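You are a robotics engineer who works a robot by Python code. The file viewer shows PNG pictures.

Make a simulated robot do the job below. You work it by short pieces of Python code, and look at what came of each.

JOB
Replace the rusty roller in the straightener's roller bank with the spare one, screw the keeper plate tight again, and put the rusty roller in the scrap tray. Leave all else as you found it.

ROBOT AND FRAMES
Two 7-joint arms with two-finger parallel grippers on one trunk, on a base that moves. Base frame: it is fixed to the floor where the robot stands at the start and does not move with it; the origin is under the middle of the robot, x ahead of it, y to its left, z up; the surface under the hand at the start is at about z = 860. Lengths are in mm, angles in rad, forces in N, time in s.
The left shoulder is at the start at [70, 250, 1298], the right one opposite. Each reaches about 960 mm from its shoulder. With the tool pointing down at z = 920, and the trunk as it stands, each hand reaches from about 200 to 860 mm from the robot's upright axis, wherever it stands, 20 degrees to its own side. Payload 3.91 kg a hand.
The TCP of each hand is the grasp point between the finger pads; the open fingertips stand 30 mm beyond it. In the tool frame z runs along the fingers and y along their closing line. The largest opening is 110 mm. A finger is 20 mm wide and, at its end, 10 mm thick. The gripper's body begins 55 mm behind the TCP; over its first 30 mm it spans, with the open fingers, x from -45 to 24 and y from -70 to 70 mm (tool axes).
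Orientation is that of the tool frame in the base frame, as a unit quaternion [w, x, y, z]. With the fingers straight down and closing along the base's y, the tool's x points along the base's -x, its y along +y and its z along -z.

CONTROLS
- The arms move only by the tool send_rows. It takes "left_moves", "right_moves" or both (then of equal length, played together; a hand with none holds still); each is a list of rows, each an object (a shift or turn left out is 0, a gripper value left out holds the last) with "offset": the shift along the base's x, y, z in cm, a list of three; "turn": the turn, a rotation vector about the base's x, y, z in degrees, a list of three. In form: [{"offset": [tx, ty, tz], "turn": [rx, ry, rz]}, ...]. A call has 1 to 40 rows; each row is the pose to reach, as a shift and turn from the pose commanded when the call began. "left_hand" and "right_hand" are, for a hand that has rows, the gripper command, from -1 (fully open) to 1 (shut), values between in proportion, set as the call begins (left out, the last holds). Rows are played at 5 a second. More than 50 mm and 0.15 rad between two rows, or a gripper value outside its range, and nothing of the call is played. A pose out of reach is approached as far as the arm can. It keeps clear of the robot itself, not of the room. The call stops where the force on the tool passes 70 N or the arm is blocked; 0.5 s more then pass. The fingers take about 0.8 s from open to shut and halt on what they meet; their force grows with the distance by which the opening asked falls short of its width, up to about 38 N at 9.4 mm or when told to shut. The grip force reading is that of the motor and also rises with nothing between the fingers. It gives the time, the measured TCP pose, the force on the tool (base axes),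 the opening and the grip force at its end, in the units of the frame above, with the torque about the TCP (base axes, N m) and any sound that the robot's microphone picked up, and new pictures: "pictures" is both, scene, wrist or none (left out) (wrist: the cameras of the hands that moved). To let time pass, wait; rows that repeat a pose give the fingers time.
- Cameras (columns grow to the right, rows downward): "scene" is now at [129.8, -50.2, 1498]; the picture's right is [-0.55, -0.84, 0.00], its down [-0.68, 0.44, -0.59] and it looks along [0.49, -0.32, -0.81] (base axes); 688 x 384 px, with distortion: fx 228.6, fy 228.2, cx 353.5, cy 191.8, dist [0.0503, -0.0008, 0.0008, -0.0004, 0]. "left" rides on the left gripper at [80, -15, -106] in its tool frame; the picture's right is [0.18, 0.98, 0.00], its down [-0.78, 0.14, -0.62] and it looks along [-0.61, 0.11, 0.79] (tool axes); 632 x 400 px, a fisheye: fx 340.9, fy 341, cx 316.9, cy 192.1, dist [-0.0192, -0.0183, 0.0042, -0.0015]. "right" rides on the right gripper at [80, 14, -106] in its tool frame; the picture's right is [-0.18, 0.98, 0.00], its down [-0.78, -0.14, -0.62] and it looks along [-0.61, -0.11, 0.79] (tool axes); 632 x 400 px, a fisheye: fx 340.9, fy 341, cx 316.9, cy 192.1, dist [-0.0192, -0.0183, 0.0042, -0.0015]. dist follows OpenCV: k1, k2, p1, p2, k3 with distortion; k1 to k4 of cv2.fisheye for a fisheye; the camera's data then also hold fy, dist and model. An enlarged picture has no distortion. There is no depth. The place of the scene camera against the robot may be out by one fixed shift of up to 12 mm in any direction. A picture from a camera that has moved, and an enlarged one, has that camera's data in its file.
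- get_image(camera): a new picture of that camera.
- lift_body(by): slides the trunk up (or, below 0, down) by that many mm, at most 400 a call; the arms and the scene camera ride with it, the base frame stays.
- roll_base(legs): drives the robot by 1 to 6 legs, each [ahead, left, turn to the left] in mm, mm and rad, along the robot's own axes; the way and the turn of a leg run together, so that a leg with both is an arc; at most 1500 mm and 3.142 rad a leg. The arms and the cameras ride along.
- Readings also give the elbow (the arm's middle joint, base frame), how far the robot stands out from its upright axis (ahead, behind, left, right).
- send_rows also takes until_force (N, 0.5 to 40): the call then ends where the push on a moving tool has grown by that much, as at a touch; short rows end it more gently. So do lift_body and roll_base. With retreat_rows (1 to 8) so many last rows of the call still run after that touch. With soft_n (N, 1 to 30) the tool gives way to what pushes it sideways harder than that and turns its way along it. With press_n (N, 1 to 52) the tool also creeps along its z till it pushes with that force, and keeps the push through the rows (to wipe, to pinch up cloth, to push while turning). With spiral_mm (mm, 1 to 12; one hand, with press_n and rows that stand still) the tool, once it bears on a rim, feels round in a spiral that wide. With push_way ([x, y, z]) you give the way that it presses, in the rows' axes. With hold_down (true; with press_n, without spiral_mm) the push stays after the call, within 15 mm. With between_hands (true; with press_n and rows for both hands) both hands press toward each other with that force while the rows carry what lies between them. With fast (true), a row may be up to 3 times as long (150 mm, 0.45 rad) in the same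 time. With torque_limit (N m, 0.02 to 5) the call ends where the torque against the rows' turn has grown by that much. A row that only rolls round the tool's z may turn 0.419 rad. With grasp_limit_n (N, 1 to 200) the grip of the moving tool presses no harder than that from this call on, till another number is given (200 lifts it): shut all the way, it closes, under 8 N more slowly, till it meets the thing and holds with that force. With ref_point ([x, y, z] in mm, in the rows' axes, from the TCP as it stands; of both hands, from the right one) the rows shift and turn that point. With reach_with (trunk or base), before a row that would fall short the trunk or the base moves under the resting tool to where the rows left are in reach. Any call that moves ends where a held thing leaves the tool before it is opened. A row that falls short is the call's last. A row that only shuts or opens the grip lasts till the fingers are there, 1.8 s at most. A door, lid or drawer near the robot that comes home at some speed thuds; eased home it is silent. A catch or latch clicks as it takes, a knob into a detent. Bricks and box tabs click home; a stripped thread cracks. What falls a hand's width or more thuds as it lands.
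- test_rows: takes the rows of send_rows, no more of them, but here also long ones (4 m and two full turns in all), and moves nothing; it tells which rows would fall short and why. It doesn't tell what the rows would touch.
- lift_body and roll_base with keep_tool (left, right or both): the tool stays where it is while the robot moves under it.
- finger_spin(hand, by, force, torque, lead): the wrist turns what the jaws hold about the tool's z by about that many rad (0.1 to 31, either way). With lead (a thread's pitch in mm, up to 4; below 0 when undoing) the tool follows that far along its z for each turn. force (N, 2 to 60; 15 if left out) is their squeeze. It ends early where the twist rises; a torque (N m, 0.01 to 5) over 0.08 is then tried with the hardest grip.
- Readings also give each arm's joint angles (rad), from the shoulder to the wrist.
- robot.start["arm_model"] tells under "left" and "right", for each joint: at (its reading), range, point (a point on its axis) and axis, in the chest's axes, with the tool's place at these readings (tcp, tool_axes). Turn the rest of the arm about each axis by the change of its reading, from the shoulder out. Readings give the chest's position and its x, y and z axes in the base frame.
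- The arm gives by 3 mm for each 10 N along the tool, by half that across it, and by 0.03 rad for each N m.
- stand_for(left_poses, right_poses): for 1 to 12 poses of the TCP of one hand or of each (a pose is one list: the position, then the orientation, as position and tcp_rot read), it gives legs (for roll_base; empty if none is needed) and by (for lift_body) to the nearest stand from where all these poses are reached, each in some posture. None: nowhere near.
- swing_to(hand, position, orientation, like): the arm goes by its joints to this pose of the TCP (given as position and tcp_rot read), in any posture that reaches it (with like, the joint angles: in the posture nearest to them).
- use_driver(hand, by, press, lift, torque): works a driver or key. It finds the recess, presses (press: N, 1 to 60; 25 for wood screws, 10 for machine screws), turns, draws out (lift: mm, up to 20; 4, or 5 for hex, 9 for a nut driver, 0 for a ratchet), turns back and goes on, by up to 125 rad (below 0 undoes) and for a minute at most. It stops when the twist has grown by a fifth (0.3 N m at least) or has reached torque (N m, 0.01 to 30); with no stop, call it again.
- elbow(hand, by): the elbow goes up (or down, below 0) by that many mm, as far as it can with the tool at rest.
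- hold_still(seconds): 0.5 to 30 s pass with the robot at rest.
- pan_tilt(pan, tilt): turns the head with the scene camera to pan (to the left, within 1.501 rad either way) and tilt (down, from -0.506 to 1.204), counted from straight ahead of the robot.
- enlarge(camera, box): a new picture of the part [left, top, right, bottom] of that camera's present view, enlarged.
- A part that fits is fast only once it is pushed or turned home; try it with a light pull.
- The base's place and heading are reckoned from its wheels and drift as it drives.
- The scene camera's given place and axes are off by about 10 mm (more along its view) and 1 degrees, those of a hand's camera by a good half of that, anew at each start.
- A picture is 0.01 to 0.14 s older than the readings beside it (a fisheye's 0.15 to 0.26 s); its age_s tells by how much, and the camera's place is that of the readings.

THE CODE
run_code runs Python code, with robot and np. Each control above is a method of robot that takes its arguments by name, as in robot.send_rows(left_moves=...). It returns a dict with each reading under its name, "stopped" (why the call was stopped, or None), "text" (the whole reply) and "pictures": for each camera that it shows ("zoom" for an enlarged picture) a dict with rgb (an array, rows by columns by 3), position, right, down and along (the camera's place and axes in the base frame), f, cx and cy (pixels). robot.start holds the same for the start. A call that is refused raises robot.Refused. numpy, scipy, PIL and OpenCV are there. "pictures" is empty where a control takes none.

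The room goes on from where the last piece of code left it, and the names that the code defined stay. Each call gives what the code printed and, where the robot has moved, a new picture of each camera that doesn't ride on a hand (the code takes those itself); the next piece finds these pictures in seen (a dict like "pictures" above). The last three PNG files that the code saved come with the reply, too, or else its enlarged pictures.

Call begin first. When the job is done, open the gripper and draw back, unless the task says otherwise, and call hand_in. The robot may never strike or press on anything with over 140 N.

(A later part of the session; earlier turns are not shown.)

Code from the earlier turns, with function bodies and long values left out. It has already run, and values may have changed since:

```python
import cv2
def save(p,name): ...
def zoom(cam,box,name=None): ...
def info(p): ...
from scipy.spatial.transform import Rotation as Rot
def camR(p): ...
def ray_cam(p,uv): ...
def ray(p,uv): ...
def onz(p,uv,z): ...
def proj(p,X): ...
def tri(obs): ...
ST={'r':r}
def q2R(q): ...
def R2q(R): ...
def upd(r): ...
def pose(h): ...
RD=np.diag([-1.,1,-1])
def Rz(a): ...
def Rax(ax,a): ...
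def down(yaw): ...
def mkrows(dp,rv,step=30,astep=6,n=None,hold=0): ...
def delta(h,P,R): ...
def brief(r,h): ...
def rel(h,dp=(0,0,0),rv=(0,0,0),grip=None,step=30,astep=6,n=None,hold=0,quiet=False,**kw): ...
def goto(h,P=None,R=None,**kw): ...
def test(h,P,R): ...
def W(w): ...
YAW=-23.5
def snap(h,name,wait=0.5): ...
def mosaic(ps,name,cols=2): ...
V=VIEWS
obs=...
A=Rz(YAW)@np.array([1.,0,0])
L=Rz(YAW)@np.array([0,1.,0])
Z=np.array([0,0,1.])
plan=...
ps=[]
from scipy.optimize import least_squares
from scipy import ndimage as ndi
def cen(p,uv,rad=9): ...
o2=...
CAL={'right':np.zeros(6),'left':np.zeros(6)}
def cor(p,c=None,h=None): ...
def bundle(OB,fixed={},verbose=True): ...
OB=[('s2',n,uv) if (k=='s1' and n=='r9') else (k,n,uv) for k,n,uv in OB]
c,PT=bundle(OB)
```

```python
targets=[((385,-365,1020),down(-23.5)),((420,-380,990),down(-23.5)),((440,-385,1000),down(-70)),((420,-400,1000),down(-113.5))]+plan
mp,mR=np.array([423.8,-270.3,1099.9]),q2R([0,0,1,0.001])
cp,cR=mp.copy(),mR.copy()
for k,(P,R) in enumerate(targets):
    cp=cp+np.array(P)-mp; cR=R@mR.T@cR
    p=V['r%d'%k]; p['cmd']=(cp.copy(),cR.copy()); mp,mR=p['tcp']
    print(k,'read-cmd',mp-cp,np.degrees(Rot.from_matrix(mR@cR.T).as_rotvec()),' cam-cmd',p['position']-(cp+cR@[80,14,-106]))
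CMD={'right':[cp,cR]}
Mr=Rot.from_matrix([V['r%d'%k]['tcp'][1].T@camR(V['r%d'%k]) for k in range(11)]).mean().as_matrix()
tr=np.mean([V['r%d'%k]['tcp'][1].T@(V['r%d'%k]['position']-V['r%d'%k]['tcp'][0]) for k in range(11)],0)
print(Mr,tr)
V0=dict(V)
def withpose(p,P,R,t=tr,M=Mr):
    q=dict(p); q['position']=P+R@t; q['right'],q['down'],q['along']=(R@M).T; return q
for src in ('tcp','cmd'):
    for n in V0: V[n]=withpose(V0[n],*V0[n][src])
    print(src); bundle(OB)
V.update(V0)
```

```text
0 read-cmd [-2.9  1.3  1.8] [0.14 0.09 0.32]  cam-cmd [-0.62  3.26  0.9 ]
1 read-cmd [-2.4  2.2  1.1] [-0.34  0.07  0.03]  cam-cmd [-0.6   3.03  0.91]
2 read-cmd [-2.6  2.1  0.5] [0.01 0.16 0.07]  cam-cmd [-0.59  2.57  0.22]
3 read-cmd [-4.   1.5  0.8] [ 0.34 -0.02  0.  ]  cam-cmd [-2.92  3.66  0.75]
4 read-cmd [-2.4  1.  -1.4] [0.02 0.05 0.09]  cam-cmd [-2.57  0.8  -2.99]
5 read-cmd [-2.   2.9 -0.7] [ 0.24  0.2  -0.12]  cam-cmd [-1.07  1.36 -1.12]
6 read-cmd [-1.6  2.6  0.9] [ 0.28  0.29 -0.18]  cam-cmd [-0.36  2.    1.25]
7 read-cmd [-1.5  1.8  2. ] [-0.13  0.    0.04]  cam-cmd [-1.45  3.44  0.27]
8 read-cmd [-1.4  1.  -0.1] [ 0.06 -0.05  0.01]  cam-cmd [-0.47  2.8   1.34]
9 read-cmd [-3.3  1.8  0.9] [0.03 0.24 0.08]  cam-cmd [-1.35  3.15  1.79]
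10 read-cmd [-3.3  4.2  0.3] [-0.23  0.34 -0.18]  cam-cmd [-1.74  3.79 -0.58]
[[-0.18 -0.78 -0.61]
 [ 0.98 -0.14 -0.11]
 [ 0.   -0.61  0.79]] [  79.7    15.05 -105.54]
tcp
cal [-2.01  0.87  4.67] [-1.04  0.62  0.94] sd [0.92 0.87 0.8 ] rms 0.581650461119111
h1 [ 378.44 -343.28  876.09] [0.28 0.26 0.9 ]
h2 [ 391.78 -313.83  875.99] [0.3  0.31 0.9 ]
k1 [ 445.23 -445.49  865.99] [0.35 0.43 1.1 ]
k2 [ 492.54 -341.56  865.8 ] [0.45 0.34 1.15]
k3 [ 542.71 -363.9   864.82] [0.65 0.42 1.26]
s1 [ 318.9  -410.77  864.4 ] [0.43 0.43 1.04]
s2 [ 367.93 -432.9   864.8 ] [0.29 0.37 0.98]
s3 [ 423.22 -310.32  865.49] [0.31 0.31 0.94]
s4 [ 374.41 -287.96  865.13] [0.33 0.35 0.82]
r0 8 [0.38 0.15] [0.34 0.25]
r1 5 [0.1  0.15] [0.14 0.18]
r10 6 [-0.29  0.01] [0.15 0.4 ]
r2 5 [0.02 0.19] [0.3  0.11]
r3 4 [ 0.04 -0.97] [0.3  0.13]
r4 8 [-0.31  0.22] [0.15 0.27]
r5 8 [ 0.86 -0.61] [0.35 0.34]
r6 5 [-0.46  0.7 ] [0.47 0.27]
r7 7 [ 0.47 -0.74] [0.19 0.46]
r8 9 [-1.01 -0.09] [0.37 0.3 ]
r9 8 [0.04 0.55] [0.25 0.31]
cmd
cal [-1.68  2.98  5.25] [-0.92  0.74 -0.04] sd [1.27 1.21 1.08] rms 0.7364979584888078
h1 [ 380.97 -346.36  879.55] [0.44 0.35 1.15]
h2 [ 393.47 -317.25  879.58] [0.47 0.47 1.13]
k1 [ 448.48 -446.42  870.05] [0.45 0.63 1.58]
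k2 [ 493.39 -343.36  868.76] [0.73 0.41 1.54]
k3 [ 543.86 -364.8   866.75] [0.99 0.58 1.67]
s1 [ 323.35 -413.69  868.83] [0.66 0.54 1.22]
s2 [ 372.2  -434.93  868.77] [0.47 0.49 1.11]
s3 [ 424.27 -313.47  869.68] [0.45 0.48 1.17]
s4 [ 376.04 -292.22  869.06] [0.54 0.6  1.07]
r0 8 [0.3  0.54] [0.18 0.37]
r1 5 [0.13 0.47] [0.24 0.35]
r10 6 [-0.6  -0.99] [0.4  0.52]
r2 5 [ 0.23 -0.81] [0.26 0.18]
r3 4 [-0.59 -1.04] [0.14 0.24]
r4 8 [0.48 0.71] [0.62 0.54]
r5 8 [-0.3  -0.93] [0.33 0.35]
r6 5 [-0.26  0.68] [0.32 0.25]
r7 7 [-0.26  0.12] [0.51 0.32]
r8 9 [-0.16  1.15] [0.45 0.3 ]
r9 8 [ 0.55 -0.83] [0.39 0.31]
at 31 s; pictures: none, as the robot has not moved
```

```python
# track the commanded pose from now on
off=np.mean([V0['r%d'%k]['tcp'][0]-V0['r%d'%k]['cmd'][0] for k in range(11)],0)
offR=Rot.from_matrix([V0['r%d'%k]['tcp'][1]@V0['r%d'%k]['cmd'][1].T for k in range(11)]).mean().as_matrix()
print(off,np.degrees(Rot.from_matrix(offR).as_rotvec()))
for n in V0: V0[n]['cmd']=(V0[n]['cmd'][0]+off,offR@V0[n]['cmd'][1])
CMD['right']=[CMD['right'][0]+off,offR@CMD['right'][1]]
CMD['left']=[np.array([488.7,107.3,1032.5]),RD.copy()]
def resync(h):
    CMD[h]=list(pose(h))
def rel(h,dp=(0,0,0),rv=(0,0,0),grip=None,step=30,astep=6,n=None,hold=0,quiet=False,**kw):
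    a={h+'_moves':mkrows(dp,rv,step,astep,n,hold)}
    if grip is not None: a[h+'_hand']=float(grip)
    r=upd(robot.send_rows(**a,**kw))
    dR=Rot.from_rotvec(np.radians(rv)).as_matrix()
    ref=np.array(kw.get('ref_point',[0,0,0]),float)
    CMD[h]=[CMD[h][0]+np.array(dp,float)+ref-dR@ref,dR@CMD[h][1]]
    p,R=pose(h)
    bad=np.linalg.norm(p-CMD[h][0])>4.5 or np.linalg.norm(Rot.from_matrix(R@CMD[h][1].T).as_rotvec())>0.03
    if not quiet or r['stopped'] or bad: brief(r,h); print('   read-cmd',p-CMD[h][0],np.degrees(Rot.from_matrix(R@CMD[h][1].T).as_rotvec()))
    if r['stopped'] or bad or any(k in kw for k in('press_n','soft_n')): resync(h); print('   (resynced)')
    return r
def delta(h,P,R):
    p0,R0=CMD[h]
    dp=np.zeros(3) if P is None else np.array(P,float)-p0
    rv=np.zeros(3) if R is None else np.degrees(Rot.from_matrix(R@R0.T).as_rotvec())
    return dp,rv
def grip(h,w,n=5,**kw): return rel(h,grip=(1 if w<=0 else W(w)),n=n,**kw)
goto('right',(400,-330,1000),down(-23.5))
FZ={}
ims=[]
for w,box in [(110,[150,110,230,190]),(110,[410,85,490,165]),(40,[240,80,400,180]),(0,[280,90,360,170])]:
    r=grip('right',w,quiet=True); robot.hold_still(seconds=0.5)
    z=zoom('right',box); z['w']=r['right_gripper_width']; FZ[len(FZ)]=z; ims.append(z); print(z['w'],z['f'])
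mosaic(ims,'a.png')
```

```text
[-2.49  2.04  0.55] [0.04 0.12 0.01]
right t 32.2 pos [ 399.1 -329.1 1001.8] q [-0.001, 0.205, 0.979, 0.001] F [0.3, 0.1, 0.2] M [-0.03, -0.02, -0.01] w 110.1 g 0.0 stop None
   > right joints allow a turn about the tool's z of: [4.712, -1.222]
   read-cmd [-0.9  0.9  1.8] [ 0.14  0.09 -0.15]
110.1 2189.7
110.1 2080.3
40.5 1266.4
0.1 2357.6
at 40 s; pictures: scene, a.png
```

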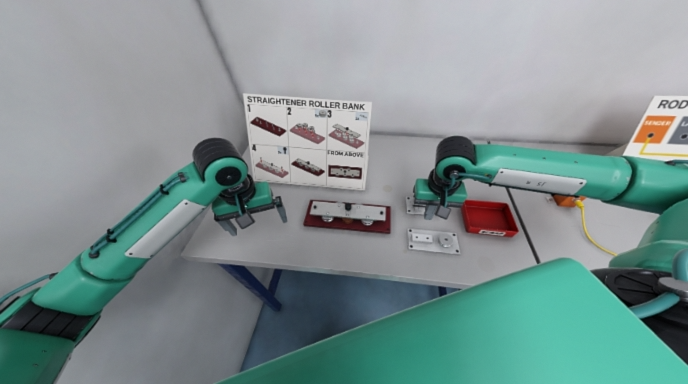

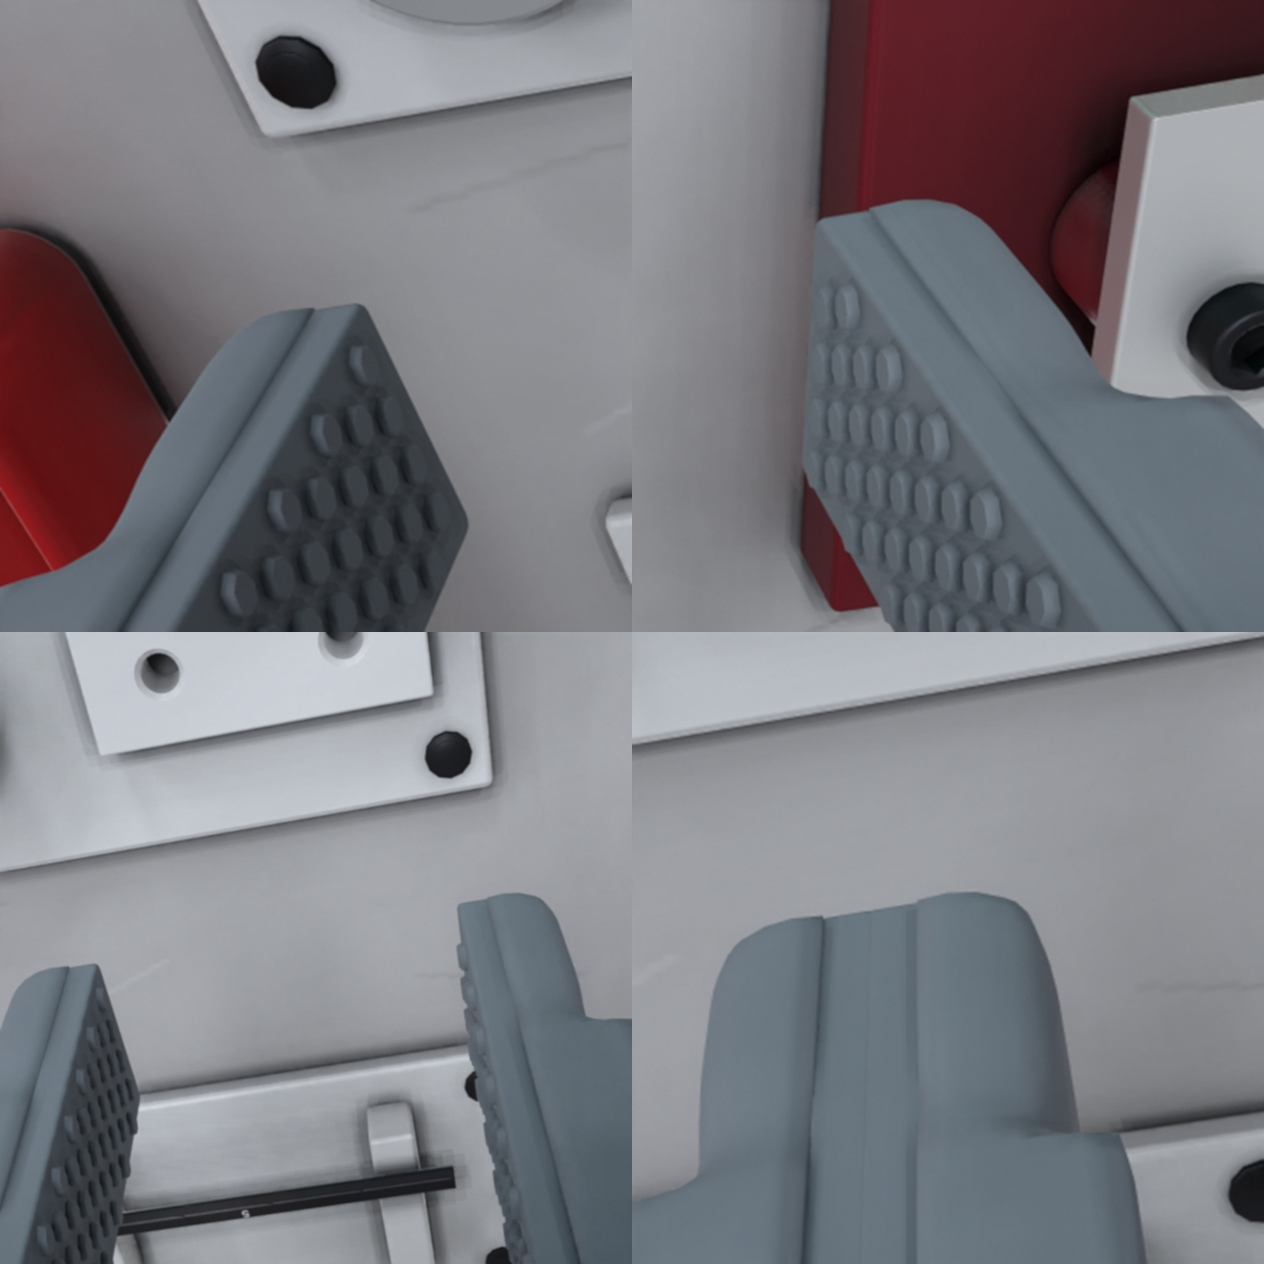

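```python
FO=[(0,(361,303),1,-1),(0,(469,523),-1,-1),(1,(818-632,221),1,1),(1,(803-632,471),-1,1),
    (2,(98,964-632),1,-1),(2,(139,1108-632),-1,-1),(2,(458,905-632),1,1),(3,(868-632,911-632),1,0)]
def setcam(p,P,R,t,M):
    q=dict(p); q['position']=P+R@t; q['right'],q['down'],q['along']=(R@M).T; return q
NOM={'right':(np.array([80,14.5,-106.]),Mr)}
def campose_tool(p,h):
    t,M=NOM[h]; R=camR(p)@M.T; return np.array(p['position'])-R@t,R
def fused(p,h,usecmd=True):
    a=[p['tcp'],campose_tool(p,h)]+([p['cmd']] if (usecmd and 'cmd' in p) else [])
    w=np.array([1,.7,.7][:len(a)]); w/=w.sum()
    return sum(wi*x[0] for wi,x in zip(w,a)),Rot.from_matrix([x[1] for x in a]).mean(w).as_matrix()
def bundle2(OB,FO,FZ,h,fixed={},usef=True):
    ks=sorted({o[0] for o in OB}-set(fixed)); ns=sorted({o[1] for o in OB})
    F={n:fused(V[n],h) for n in ns}
    t0,M0=NOM[h]
    def un(x):
        t=t0+x[:3]; M=M0@Rot.from_rotvec(x[3:6]).as_matrix(); a=x[6]; e=x[7]
        P={k:x[8+3*i:11+3*i] for i,k in enumerate(ks)}; P.update(fixed)
        D=x[8+3*len(ks):].reshape(-1,6)
        return t,M,a,e,P,D
    def f(x):
        t,M,a,e,P,D=un(x)
        C={n:setcam(V[n],F[n][0]+D[i,:3],Rot.from_rotvec(D[i,3:]).as_matrix()@F[n][1],t,M) for i,n in enumerate(ns)}
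        r=[(proj(C[n],P[k])-uv)/0.25 for k,n,uv in OB]
        r.append((D/[.5,.5,.5,.002,.002,.002]).ravel())
        r.append([(a-10)/3,e/0.5])
        if usef:
            for i,uv,sx,sy in FO:
                z=FZ[i]; q=setcam(z,np.zeros(3),np.eye(3),t,M)
                r.append((proj(q,[sx*a,sy*(z['w']/2+e),30])-uv)/2.5)
        return np.concatenate(r)
    X0=[tri([(V[n],uv) for k2,n,uv in OB if k2==k])[0] for k in ks]
    x0=np.r_[np.zeros(6),10,0,np.ravel(X0),np.zeros(6*len(ns))]
    s=least_squares(f,x0,x_scale='jac',loss='soft_l1')
    t,M,a,e,P,D=un(s.x); sd=np.sqrt(np.diag(np.linalg.inv(s.jac.T@s.jac)))
    print('t',t,sd[:3],'rot',np.degrees(s.x[3:6]),np.degrees(sd[3:6]),'a',a,'e',e,'rms',s.fun.std())
    for k in ks: print(k,P[k])
    for i,uv,sx,sy in FO:
        z=FZ[i]; print('  finger res',proj(setcam(z,np.zeros(3),np.eye(3),t,M),[sx*a,sy*(z['w']/2+e),30])-uv)
    return (t,M),P
V.update(V0)
m1,P1=bundle2(OB,FO,FZ,'right',usef=False)
m2,P2=bundle2(OB,FO,FZ,'right')
```

```text
t [  76.6    15.29 -102.83] [0.82 0.77 1.47] rot [-1.19  0.19  0.16] [0.13 0.2  0.23] a 10.0 e 1.3577702276014025e-19 rms 0.4156349876658513
h1 [ 378.31 -343.07  877.68]
h2 [ 391.15 -313.84  877.56]
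k1 [ 446.11 -444.63  867.54]
k2 [ 492.34 -340.72  866.6 ]
k3 [ 541.95 -362.59  866.23]
s1 [ 319.56 -410.77  866.92]
s2 [ 368.81 -432.49  866.91]
s3 [ 422.7  -310.07  866.54]
s4 [ 373.38 -288.36  866.69]
  finger res [  9.86 -17.02]
  finger res [12.29 -8.93]
  finger res [-20.8 -17.7]
  finger res [-18.18 -12.8 ]
  finger res [  3.67 -11.54]
  finger res [  6.4  -16.87]
  finger res [-11.82 -10.23]
  finger res [ -2.   -18.47]
t [  77.07   14.9  -101.31] [0.51 0.34 0.66] rot [-1.22  0.3  -0.01] [0.12 0.11 0.09] a 9.757284650996125 e 0.7257009865547795 rms 0.506192754715357
h1 [ 377.94 -343.11  876.07]
h2 [ 390.69 -313.81  875.93]
k1 [ 446.15 -444.5   866.01]
k2 [ 492.07 -340.36  865.  ]
k3 [ 541.77 -362.07  864.69]
s1 [ 319.39 -411.03  865.41]
s2 [ 368.75 -432.62  865.35]
s3 [ 422.26 -309.93  864.9 ]
s4 [ 372.81 -288.38  865.06]
  finger res [-0.75 -0.31]
  finger res [-0.31  2.57]
  finger res [-0.51  0.12]
  finger res [-0.3  -0.75]
  finger res [-0.8 -0.9]
  finger res [ 0.98 -9.47]
  finger res [-1.64 -0.43]
  finger res [2.99 0.59]
at 40 s; pictures: none, as the robot has not moved
```

```python
MOUNT={'right':m2}; PT=dict(P2)
CUR={}
def snap(h,name=None,wait=0.6):
    r=upd(robot.hold_still(seconds=wait))
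    p=robot.get_image(camera=h)['pictures'][h]
    p['tcp']=pose(h); p['hand']=h; p['cmd']=(CMD[h][0].copy(),CMD[h][1].copy())
    if name: V[name]=p
    if h not in MOUNT: CUR[h]=p; return p
    P,R=fused(p,h); q=setcam(p,P,R,*MOUNT[h]); q['fused']=(P,R); CUR[h]=q
    return q
def zat(h,X,half=40,name=None):
    c=CUR[h]; u,v=proj(c,X)
    u=min(max(u,half),632-half); v=min(max(v,half),400-half)
    z=zoom(h,[int(u-half),int(v-half),int(u+half),int(v+half)],name)
    for k in('position','right','down','along','fused','tcp'): 
        if k in c: z[k]=c[k]
    return z
def mark(p,pts,col=(255,0,0),r=4):
    im=np.ascontiguousarray(np.asarray(p['rgb']).astype(np.uint8)).copy()
    for uv in proj(p,pts).reshape(-1,2):
        cv2.drawMarker(im,(int(round(uv[0])),int(round(uv[1]))),col,cv2.MARKER_CROSS,2*r+1,1)
    return im
goto('right',(465,-395,965),down(-23.5),grip=-1,quiet=True); snap('right')
ka=zat('right',(474,-398,880),95)
goto('right',(470,-385,965),down(-113.5),quiet=True); snap('right')
kb=zat('right',(474,-398,880),95)
mosaic([ka,kb],'a.png')
```

```text
at 45 s; pictures: scene, a.png
```

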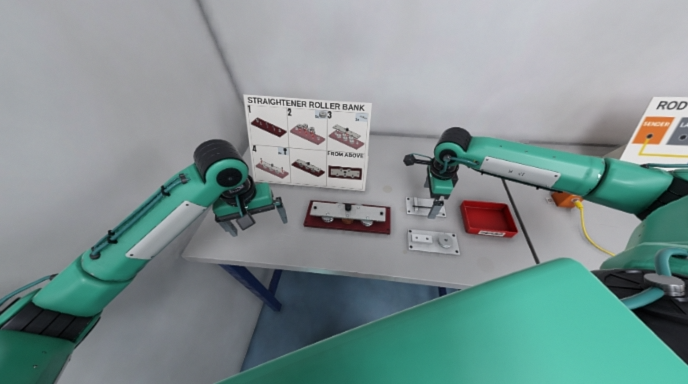

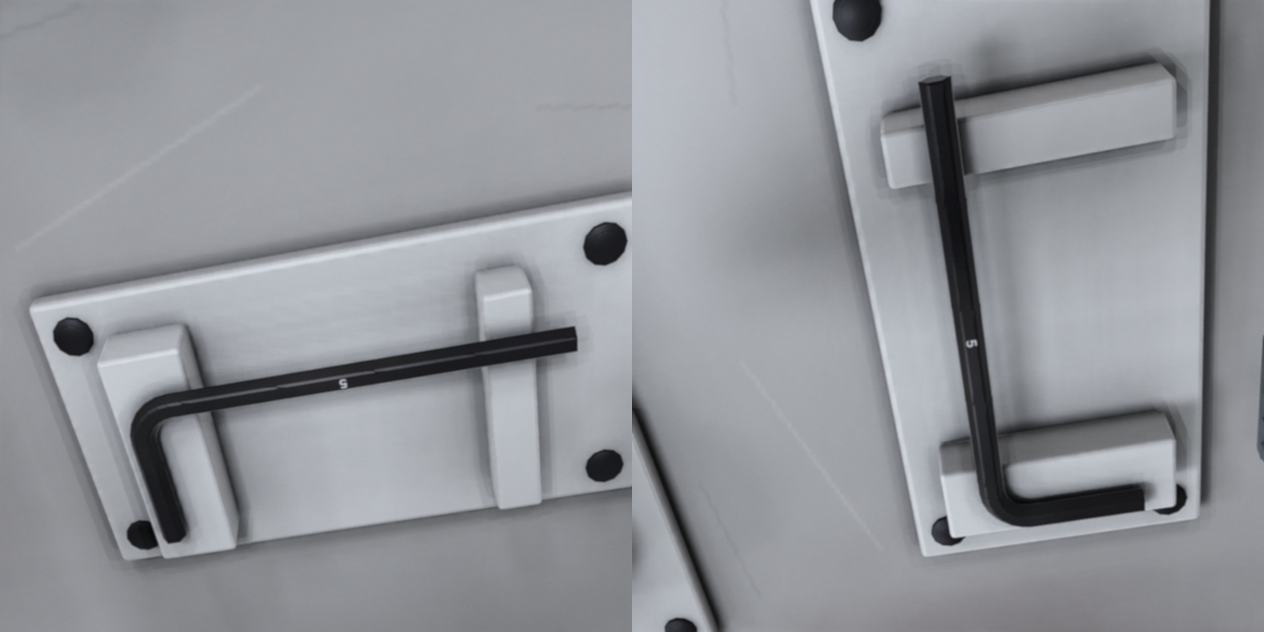

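```python
def T(X): X=np.array(X); return np.array([X@A,X@L,X@Z]).T
K={}
for k,a,b in [('five',(343,384),(971-632,343)),('tip',(576,339),(935-632,81)),('short',(176,538),(1144-632,501)),
              ('rail1a',(485,297),(889-632,188)),('rail1b',(540,505),(1172-632,79)),('rail2a',(100,366),(952-632,537)),('rail2b',(235,548),(1176-632,442)),
              ('k1',(73,336),(947-632,531)),('k2',(605,243),(857-632,17))]:
    X,res=tri([(ka,a),(kb,b)]); K[k]=X; print(k,X,T(X),res)
print('corner',T(onz(ka,[(141,409)],K['tip'][2])),T(onz(kb,[(994-632,516)],K['tip'][2])))
goto('right',(465,-330,1010),down(-23.5),quiet=True)
goto('right',(470,-205,1000),down(-23.5),quiet=True); b1=snap('right','b1')
save(b1,'b.png')
```

```text
five [ 481.04 -396.66  885.34] [ 599.31 -171.94  885.34] [0.3 0.3]
tip [ 499.63 -353.66  883.  ] [ 599.21 -125.1   883.  ] [0.6 0.6]
short [ 493.45 -450.31  883.73] [ 632.08 -216.2   883.73] [0.59 0.59]
rail1a [ 483.06 -364.72  880.07] [ 588.43 -141.85  880.07] [0.38 0.38]
rail1b [ 533.37 -376.7   880.74] [ 639.35 -132.78  880.74] [0. 0.]
rail2a [ 451.95 -437.1   881.01] [ 588.76 -220.63  881.01] [0.39 0.39]
rail2b [ 505.21 -442.49  880.35] [ 639.75 -204.34  880.35] [0.64 0.64]
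k1 [ 447.23 -443.59  867.41] [ 587.02 -228.47  867.41] [0.35 0.35]
k2 [ 492.27 -340.47  867.12] [ 587.2  -115.94  867.12] [0.61 0.61]
corner [ 598.48 -214.3   883.  ] [ 599.21 -215.49  883.  ]
at 51 s; pictures: scene, b.png
```

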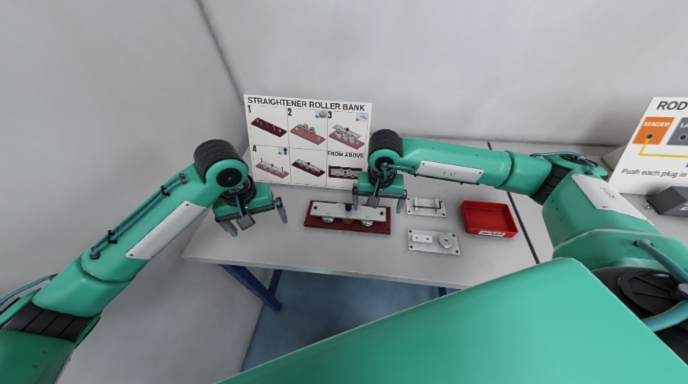

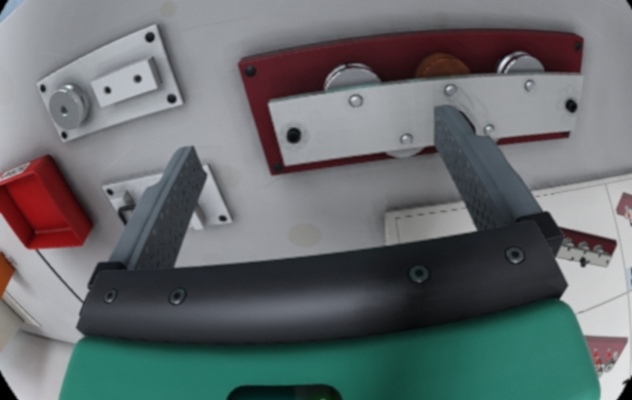

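```python
sc=seen['scene']
print('floor line',T(onz(sc,[(236,358),(262,295)],0)))
print('table left',T(onz(sc,[(183,259),(246,150)],860)), 'front',T(onz(sc,[(300,270),(450,286)],860)))
print('card foot',T(onz(sc,[(255,182),(365,191)],860)))
print('card foot (hand)',T(onz(b1,[(386,211),(630,172)],860)))
r=robot.pan_tilt(pan=0.7,tilt=0.7); save(r['pictures']['scene'],'a.png'); sl=r['pictures']['scene']
r=robot.pan_tilt(pan=-0.3,tilt=0.9)
```

```text
floor line [[158.78 645.21   0.  ]
 [461.54 625.24   0.  ]]
table left [[351.35 538.82 860.  ]
 [813.95 549.51 860.  ]] front [[ 351.72  204.36  860.  ]
 [ 355.44 -203.91  860.  ]]
card foot [[650.58 449.54 860.  ]
 [652.79  45.92 860.  ]]
card foot (hand) [[664.65  41.84 860.  ]
 [667.12 383.34 860.  ]]
at 55 s; pictures: scene, a.png
```

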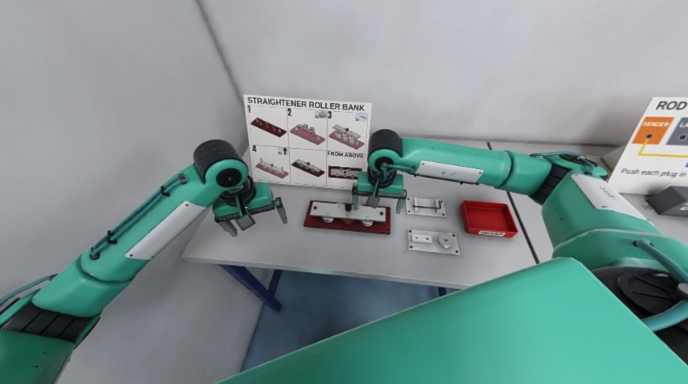

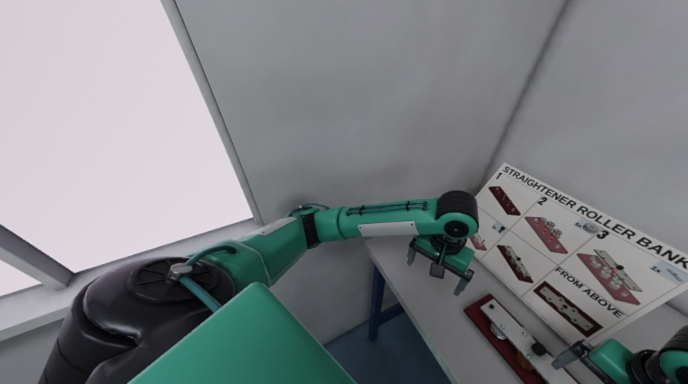

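```python
r=robot.pan_tilt(pan=-1.45,tilt=0.75); save(r['pictures']['scene'],'a.png')
r=upd(robot.pan_tilt(pan=-0.3,tilt=0.9))
goto('right',(330,-330,1050),down(-23.5),quiet=True)
goto('right',(300,-380,1050),Rax(L,25)@down(-23.5),quiet=True)
p=snap('right'); save(p,'b.png'); print(ST['r']['stands out'],ST['r']['right_elbow'])
```

```text
[541.0, 290.0, 500.0, 725.0] [96.6, -651.9, 1289.3]
at 62 s; pictures: scene, a.png, b.png
```

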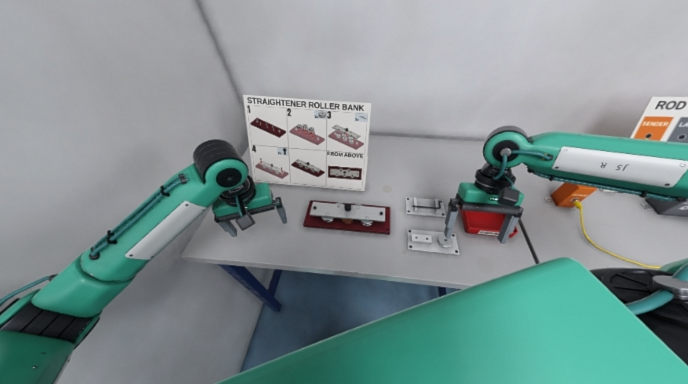

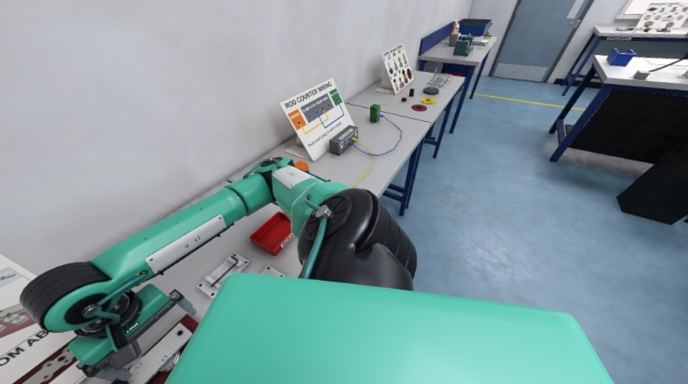

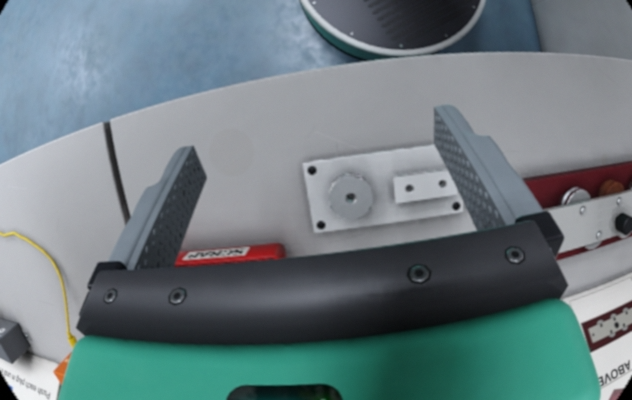

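```python
goto('right',(400,-330,1050),down(-23.5),quiet=True)
d=-130*L
r=upd(robot.roll_base(legs=[[float(d[0]),float(d[1]),0]])); print(r['text'])
resync('left');resync('right')
```

```text
time_s: 65.8
left_position: [435.2, -13.3, 1033.0]
left_tcp_rot: [-0.001, 0.0, 1.0, 0.001]
left_ft_force: [0.2, 1.0, -0.9]
left_moment: [-0.01, -0.02, -0.02]
left_gripper_width: 109.9
left_grasp_force: 0.1
left_joint angles: [0.871, 0.48, -0.955, 2.012, 1.072, -2.009, 1.223]
left_elbow: [300.2, 297.8, 1078.9]
right_position: [347.2, -451.4, 1049.4]
right_tcp_rot: [-0.001, 0.203, 0.979, 0.0]
right_ft_force: [-0.3, 0.1, -0.1]
right_moment: [-0.02, 0.0, 0.01]
right_gripper_width: 109.5
right_grasp_force: 0.1
right_joint angles: [0.922, 1.286, -1.045, 2.33, -1.766, 1.613, -1.738]
right_elbow: [128.1, -747.0, 1230.4]
trunk travel left (down, up): [-735.0, 205.0]
robot x, y, heading: [-52.5, -119.7, -0.0]
stands out: [541.0, 290.0, 501.0, 708.0]
chest position: [-49.6, -121.0, 1300.4]
chest axes: [[1.0, 0.0009, -0.0032], [-0.0008, 1.0, 0.0008], [0.0032, -0.0008, 1.0]]
head pan, tilt: [-0.302, 0.901]
at 66 s; pictures: scene
```

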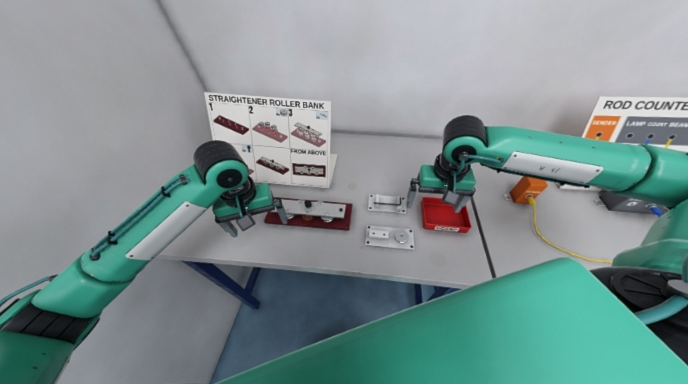

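```python
r=upd(robot.lift_body(by=90)); resync('left'); resync('right'); print(r['chest position'],r['left_position'],r['right_position'])
goto('left',(430,60,1060),down(-23.5),quiet=True); print(ST['r']['left_joint angles'],T(ST['r']['left_elbow']))
def autoobs(q,name,PTS,tol=6):
    out=[]
    for k,X in PTS.items():
        uv=proj(q,X)
        if not(12<uv[0]<620 and 12<uv[1]<388): continue
        g=np.asarray(q['rgb']).astype(float).mean(2)
        u,v=int(round(uv[0])),int(round(uv[1]))
        s=cv2.GaussianBlur(g,(0,0),1.5)[v-tol:v+tol+1,u-tol:u+tol+1]
        j,i=np.unravel_index(s.argmin(),s.shape)
        c=cen(q,(u-tol+i,v-tol+j))
        if c is not None and np.linalg.norm(c-uv)<tol+1: out.append((k,name,c))
    return out
OB2=[];ims=[]
for k,(P,y) in enumerate([((380,-360,1020),-23.5),((450,-335,1010),-113.5),((400,-350,1000),-65)]):
    goto('right',P,down(y),quiet=True); q=snap('right','q%d'%k)
    o=autoobs(q,'q%d'%k,PT); OB2+=o; ims.append(mark(q,list(PT.values())))
    print(k,[(a,np.round(c-proj(q,PT[a]),1).tolist()) for a,_,c in o])
mosaic(ims,'a.png')
```

```text
[-49.2, -122.4, 1390.6] [436.2, -14.6, 1122.3] [347.2, -452.3, 1139.8]
[0.873, 0.745, -1.117, 2.039, 1.1, -1.731, 0.726] [  80.16  455.65 1203.5 ]
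0 [('h1', [-0.9, 2.2]), ('h2', [-1.0, 2.2]), ('k1', [-0.3, 1.6]), ('k2', [-0.7, 1.6]), ('k3', [-0.6, 1.4]), ('s1', [-0.6, 2.4]), ('s2', [-0.5, 2.1]), ('s3', [-0.8, 1.9])]
1 [('h1', [2.2, 0.5]), ('h2', [2.1, 0.4]), ('k1', [1.2, 0.1]), ('k2', [2.1, 0.6]), ('k3', [1.7, 0.7]), ('s1', [1.9, 0.5]), ('s2', [2.0, 0.4]), ('s3', [2.1, 0.5]), ('s4', [2.0, 0.4])]
2 [('h1', [0.7, 2.0]), ('h2', [0.5, 2.0]), ('k1', [0.6, 1.0]), ('k2', [-0.2, 1.6]), ('s1', [0.9, 1.5]), ('s2', [0.6, 1.3]), ('s3', [0.1, 2.1])]
at 79 s; pictures: scene, a.png
```

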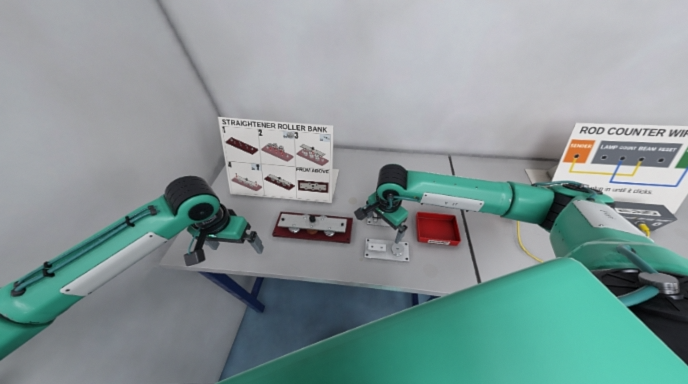

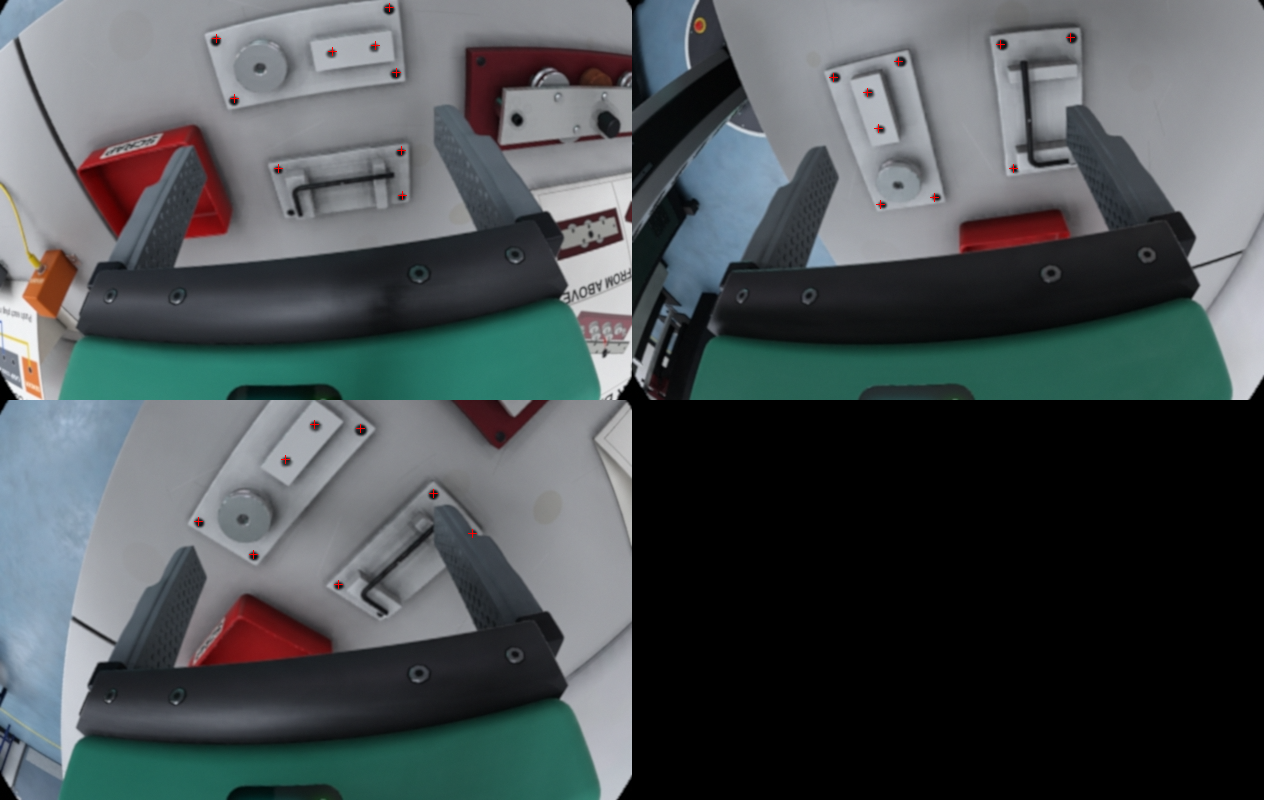

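```python
def calv(n):
    p=V[n];h=p['hand'];P,R=fused(p,h); q=setcam(p,P,R,*MOUNT[h]); return q
s=least_squares(lambda x:np.concatenate([proj(calv(n),PT[k]+x)-uv for k,n,uv in OB2]),np.zeros(3)); print(s.x,s.fun.std())
SH=s.x*np.array([1,1,0]); PT={k:v+SH for k,v in PT.items()}; K={k:v+SH for k,v in K.items()}
def B(a,l,z): return a*A+l*L+z*Z
SR0=np.array([483,-234,905.]); SL0=np.array([567,-39,905.]); KN0=(SR0+SL0)/2+[0,0,10]
goto('left',(400,130,1080),down(-23.5),quiet=True); print(T(ST['r']['left_elbow']))
BV={}
for k,(P,y) in enumerate([(B(520,-20,1000),-23.5),(B(530,85,1000),-23.5),(B(520,185,1000),-23.5),(B(470,85,990),-23.5)]):
    goto('right',P,down(y),quiet=True); q=snap('right','b%d'%k); BV[k]=q
mosaic(list(BV.values()),'a.png')
```

```text
[ 0.98 -1.37 -0.15] 0.2468052179172105
[   4.96  493.18 1237.3 ]
right t 86.1 pos [ 546.   -35.9 1001.2] q [0.002, 0.206, 0.979, -0.001] F [0.2, 0.7, 0.4] M [0.0, 0.03, -0.04] w 109.5 g 0.1 stop None
   > right joints allow a turn about the tool's z of: [4.887, -1.396]
   read-cmd [-4.64  1.79  1.2 ] [-0.16 -0.2  -0.27]
   (resynced)
at 89 s; pictures: scene, a.png
```

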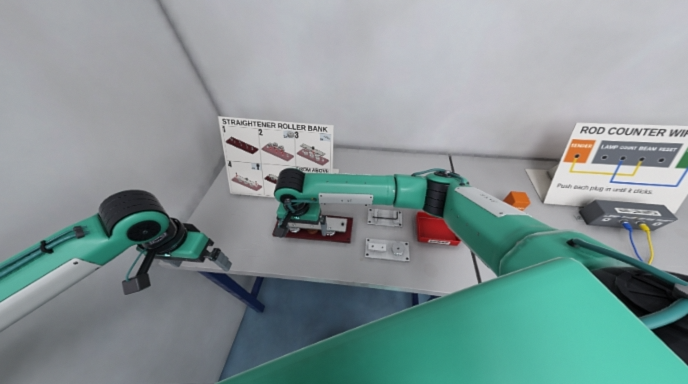

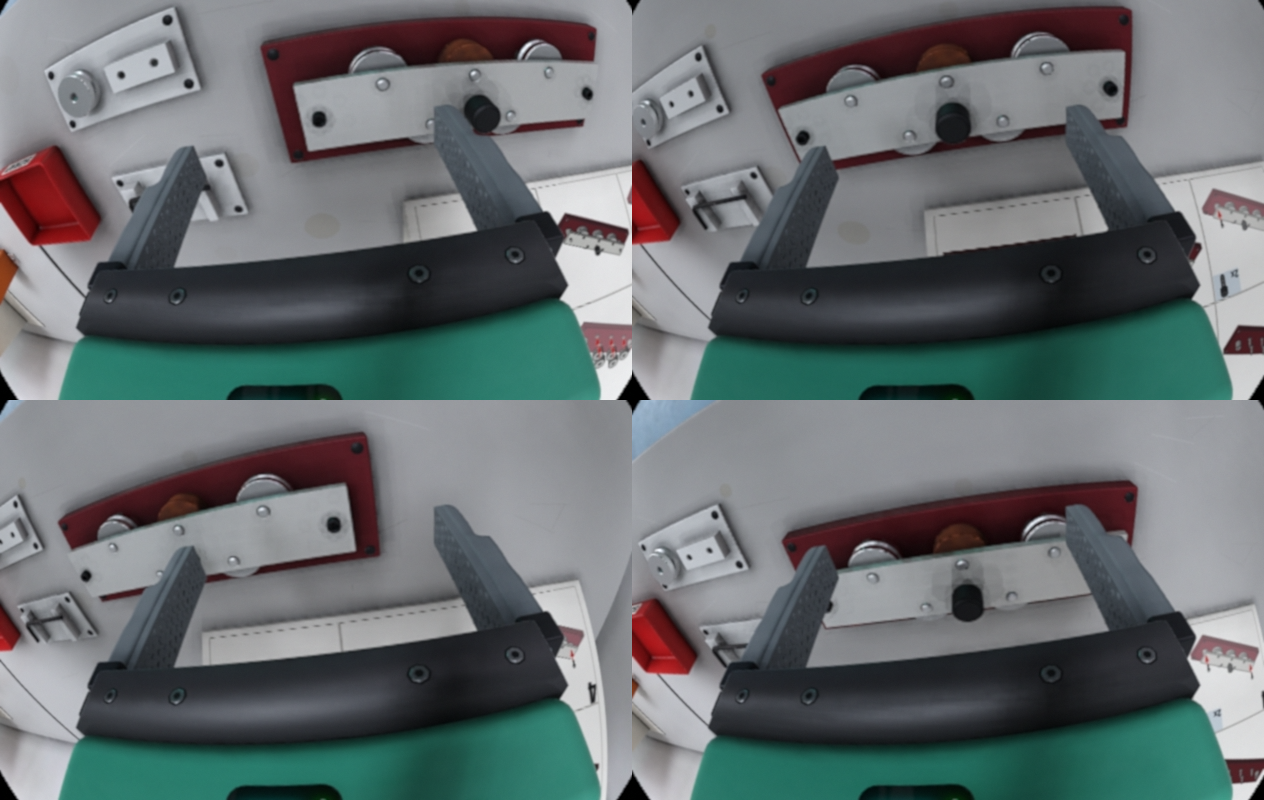

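```python
def fused(p,h,usecmd=False):
    a=[p['tcp'],campose_tool(p,h)]
    w=np.array([.6,.4])
    return sum(wi*x[0] for wi,x in zip(w,a)),Rot.from_matrix([x[1] for x in a]).mean(w).as_matrix()
BV={k:calv('b%d'%k) for k in range(4)}
bo={'SR':[(0,(319,120)),(1,(802-632,138)),(2,(85,576-400))],
'SL':[(0,(588,94)),(1,(1111-632,89)),(2,(335,525-400))],
'p1':[(0,(382,84)),(1,(850-632,100)),(2,(114,547-400)),(3,(873-632,577-400))],
'p2':[(0,(474,75)),(1,(947-632,81)),(2,(179,529-400)),(3,(962-632,564-400))],
'p3':[(0,(548,72)),(1,(1046-632,68)),(2,(263,511-400)),(3,(1055-632,552-400))],
'p4':[(1,(908-632,135)),(3,(925-632,607-400))],
'p5':[(1,(1003-632,120)),(2,(234,560-400)),(3,(1011-632,596-400)),(0,(511,115))],
'c1':[(0,(293,85)),(1,(779-632,108)),(2,(69,549-400))],
'c2':[(1,(1121-632,53)),(2,(347,486-400))],
'd1':[(0,(272,53)),(1,(771-632,80)),(2,(65,526-400)),(3,(793-632,548-400))],
'd2':[(0,(591,36)),(1,(1124-632,20)),(2,(357,447-400)),(3,(1129-632,497-400))],
}
BK={}
for k,o in bo.items():
    X,res=tri([(BV[n],uv) for n,uv in o]); BK[k]=X; print(k,X,T(X),res)
q=snap('right')
za=zat('right',(BK['SR']+BK['SL'])/2-10*A,60,'a.png')
```

```text
SR [ 491.07 -236.35  903.88] [544.58 -20.93 903.88] [0.08 0.52 0.44]
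SL [577.94 -38.27 903.03] [545.26 195.35 903.03] [0.33 0.51 0.81]
p1 [ 493.15 -189.92  898.03] [527.98  22.48 898.03] [0.54 1.12 1.13 0.79]
p2 [ 518.77 -130.87  898.3 ] [527.93  86.84 898.3 ] [0.3  0.43 0.76 0.65]
p3 [544.21 -72.18 898.91] [527.85 150.81 898.91] [0.19 0.42 1.04 1.  ]
p4 [ 536.86 -175.43  896.75] [562.28  53.2  896.75] [0.05 0.05]
p5 [ 562.14 -114.71  899.45] [561.26 118.96 899.45] [0.4  0.92 0.8  0.39]
c1 [ 463.64 -238.6   894.22] [520.33 -33.94 894.22] [0.83 0.96 0.92]
c2 [562.55 -18.58 892.9 ] [523.3  207.27 892.9 ] [0.67 0.67]
d1 [ 443.26 -242.1   873.46] [503.03 -45.28 873.46] [0.82 0.6  0.86 0.74]
d2 [548.75   0.22 873.94] [503.15 219.01 873.94] [0.12 0.27 0.57 0.6 ]
at 89 s; pictures: scene, a.png
```

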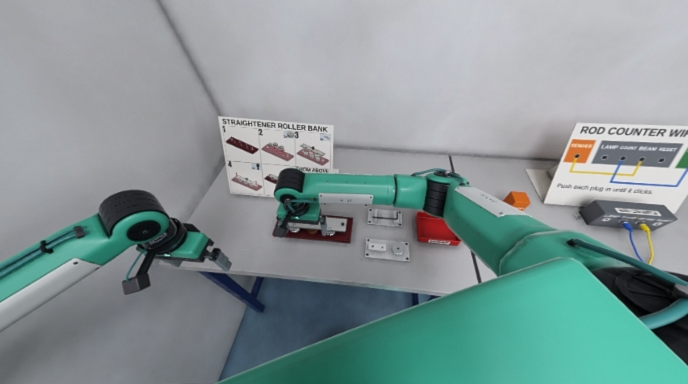

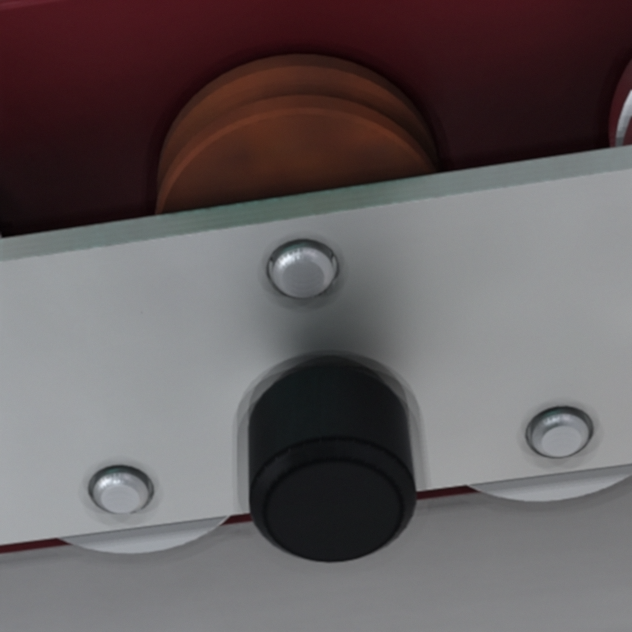

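```python
goto('right',B(480,-100,1080),down(-23.5),quiet=True)
goto('right',B(480,-480,1100),down(-23.5),quiet=True); print(ST['r']['right_elbow'])
planL=[((380,-350,1020),down(-23.5)),((420,-340,1000),down(-70)),((440,-320,1010),down(-113.5)),((385,-385,1000),down(25)),((380,-340,985),Rax(L,15)@down(-23.5)),((350,-335,965),down(-23.5))]
goto('left',(400,-150,1060),down(-23.5),quiet=True)
ims=[]
for k,(P,R) in enumerate(planL):
    t=test('left',P,R)
    if 'every row' not in t: print(k,t); continue
    goto('left',P,R,quiet=True); p=snap('left','l%d'%k,1.0); ims.append(mark(p,list(PT.values()))); print(pose('left')[0],ST['r']['left_joint angles'],ST['r']['left_elbow'])
mosaic(ims,'a.png')
```

```text
right t 94.8 pos [ 252.1 -629.5 1097.1] q [-0.003, 0.201, 0.98, 0.0] F [-0.3, -0.5, -0.3] M [0.03, -0.03, -0.01] w 109.5 g 0.1 stop None
   > right joints allow a turn about the tool's z of: [5.236, -0.698]
   read-cmd [ 3.31  2.09 -2.9 ] [0.07 0.34 0.32]
   (resynced)
[-45.8, -755.0, 1470.2]
[ 378.8 -348.  1019.7] [1.0, -0.22, -1.454, 1.37, 0.97, -1.674, 1.114] [342.7, 23.3, 1182.1]
[ 418.3 -340.3 1000.9] [1.089, -0.206, -1.545, 1.265, 1.086, -1.543, 0.25] [357.3, 27.5, 1212.1]
[ 437.3 -317.2 1008.3] [1.175, -0.155, -1.604, 1.29, 1.187, -1.494, -0.517] [375.7, 47.0, 1234.9]
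[ 382.8 -383.7 1000. ] [0.918, -0.326, -1.393, 1.203, 0.85, -1.674, 1.866] [314.2, -15.1, 1168.4]
[ 377.7 -338.   986.4] [0.967, -0.265, -1.429, 1.157, 1.134, -1.731, 0.981] [332.4, 8.7, 1175.7]
[ 348.3 -333.9  966.2] [0.932, -0.18, -1.545, 1.414, 0.923, -1.602, 1.162] [328.8, 37.4, 1156.9]
at 118 s; pictures: scene, a.png
```

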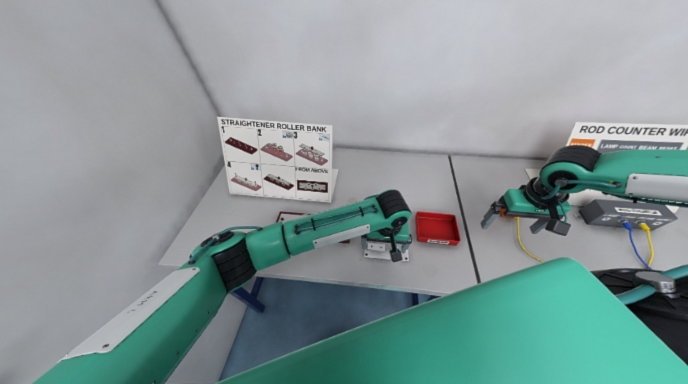

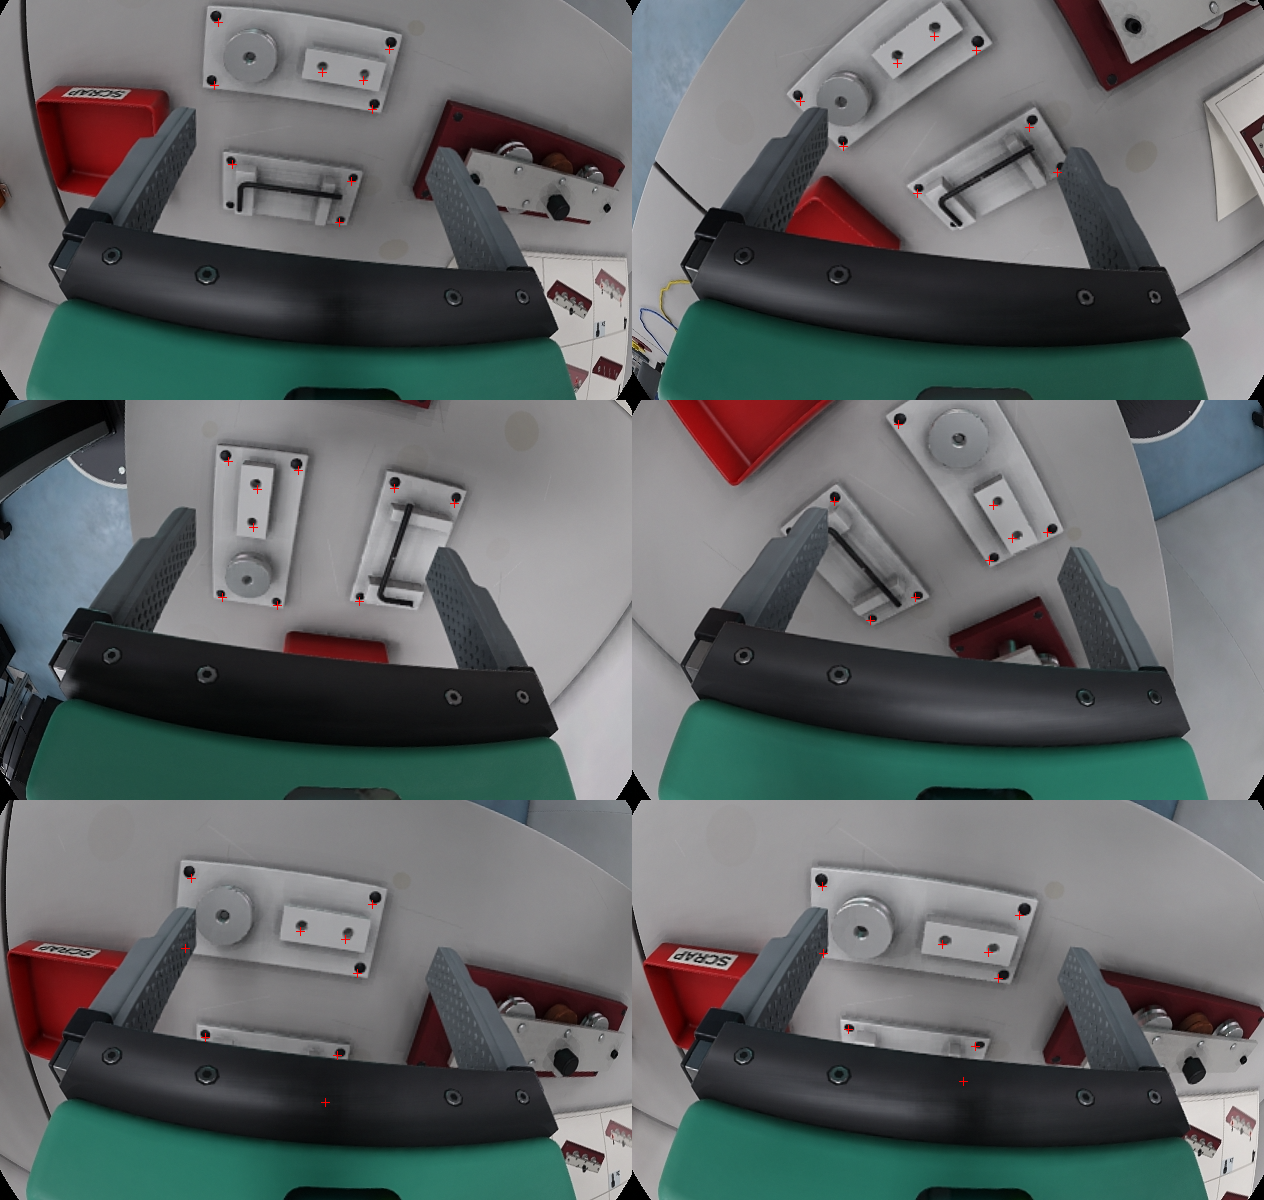

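```python
goto('left',(390,-300,1020),down(-23.5),quiet=True)
FZL={}
ims=[]
for w,box in [(110,[150,85,230,165]),(110,[400,120,480,200]),(40,[240,80,400,180]),(0,[275,90,355,170])]:
    r=grip('left',w,quiet=True); robot.hold_still(seconds=0.5)
    z=zoom('left',box); z['w']=r['left_gripper_width']; FZL[len(FZL)]=z; ims.append(z); print(z['w'],z['f'])
mosaic(ims,'a.png')
```

```text
109.9 2120.8
109.9 2234.7
39.9 1266.4
0.1 2357.6
at 126 s; pictures: scene, a.png
```

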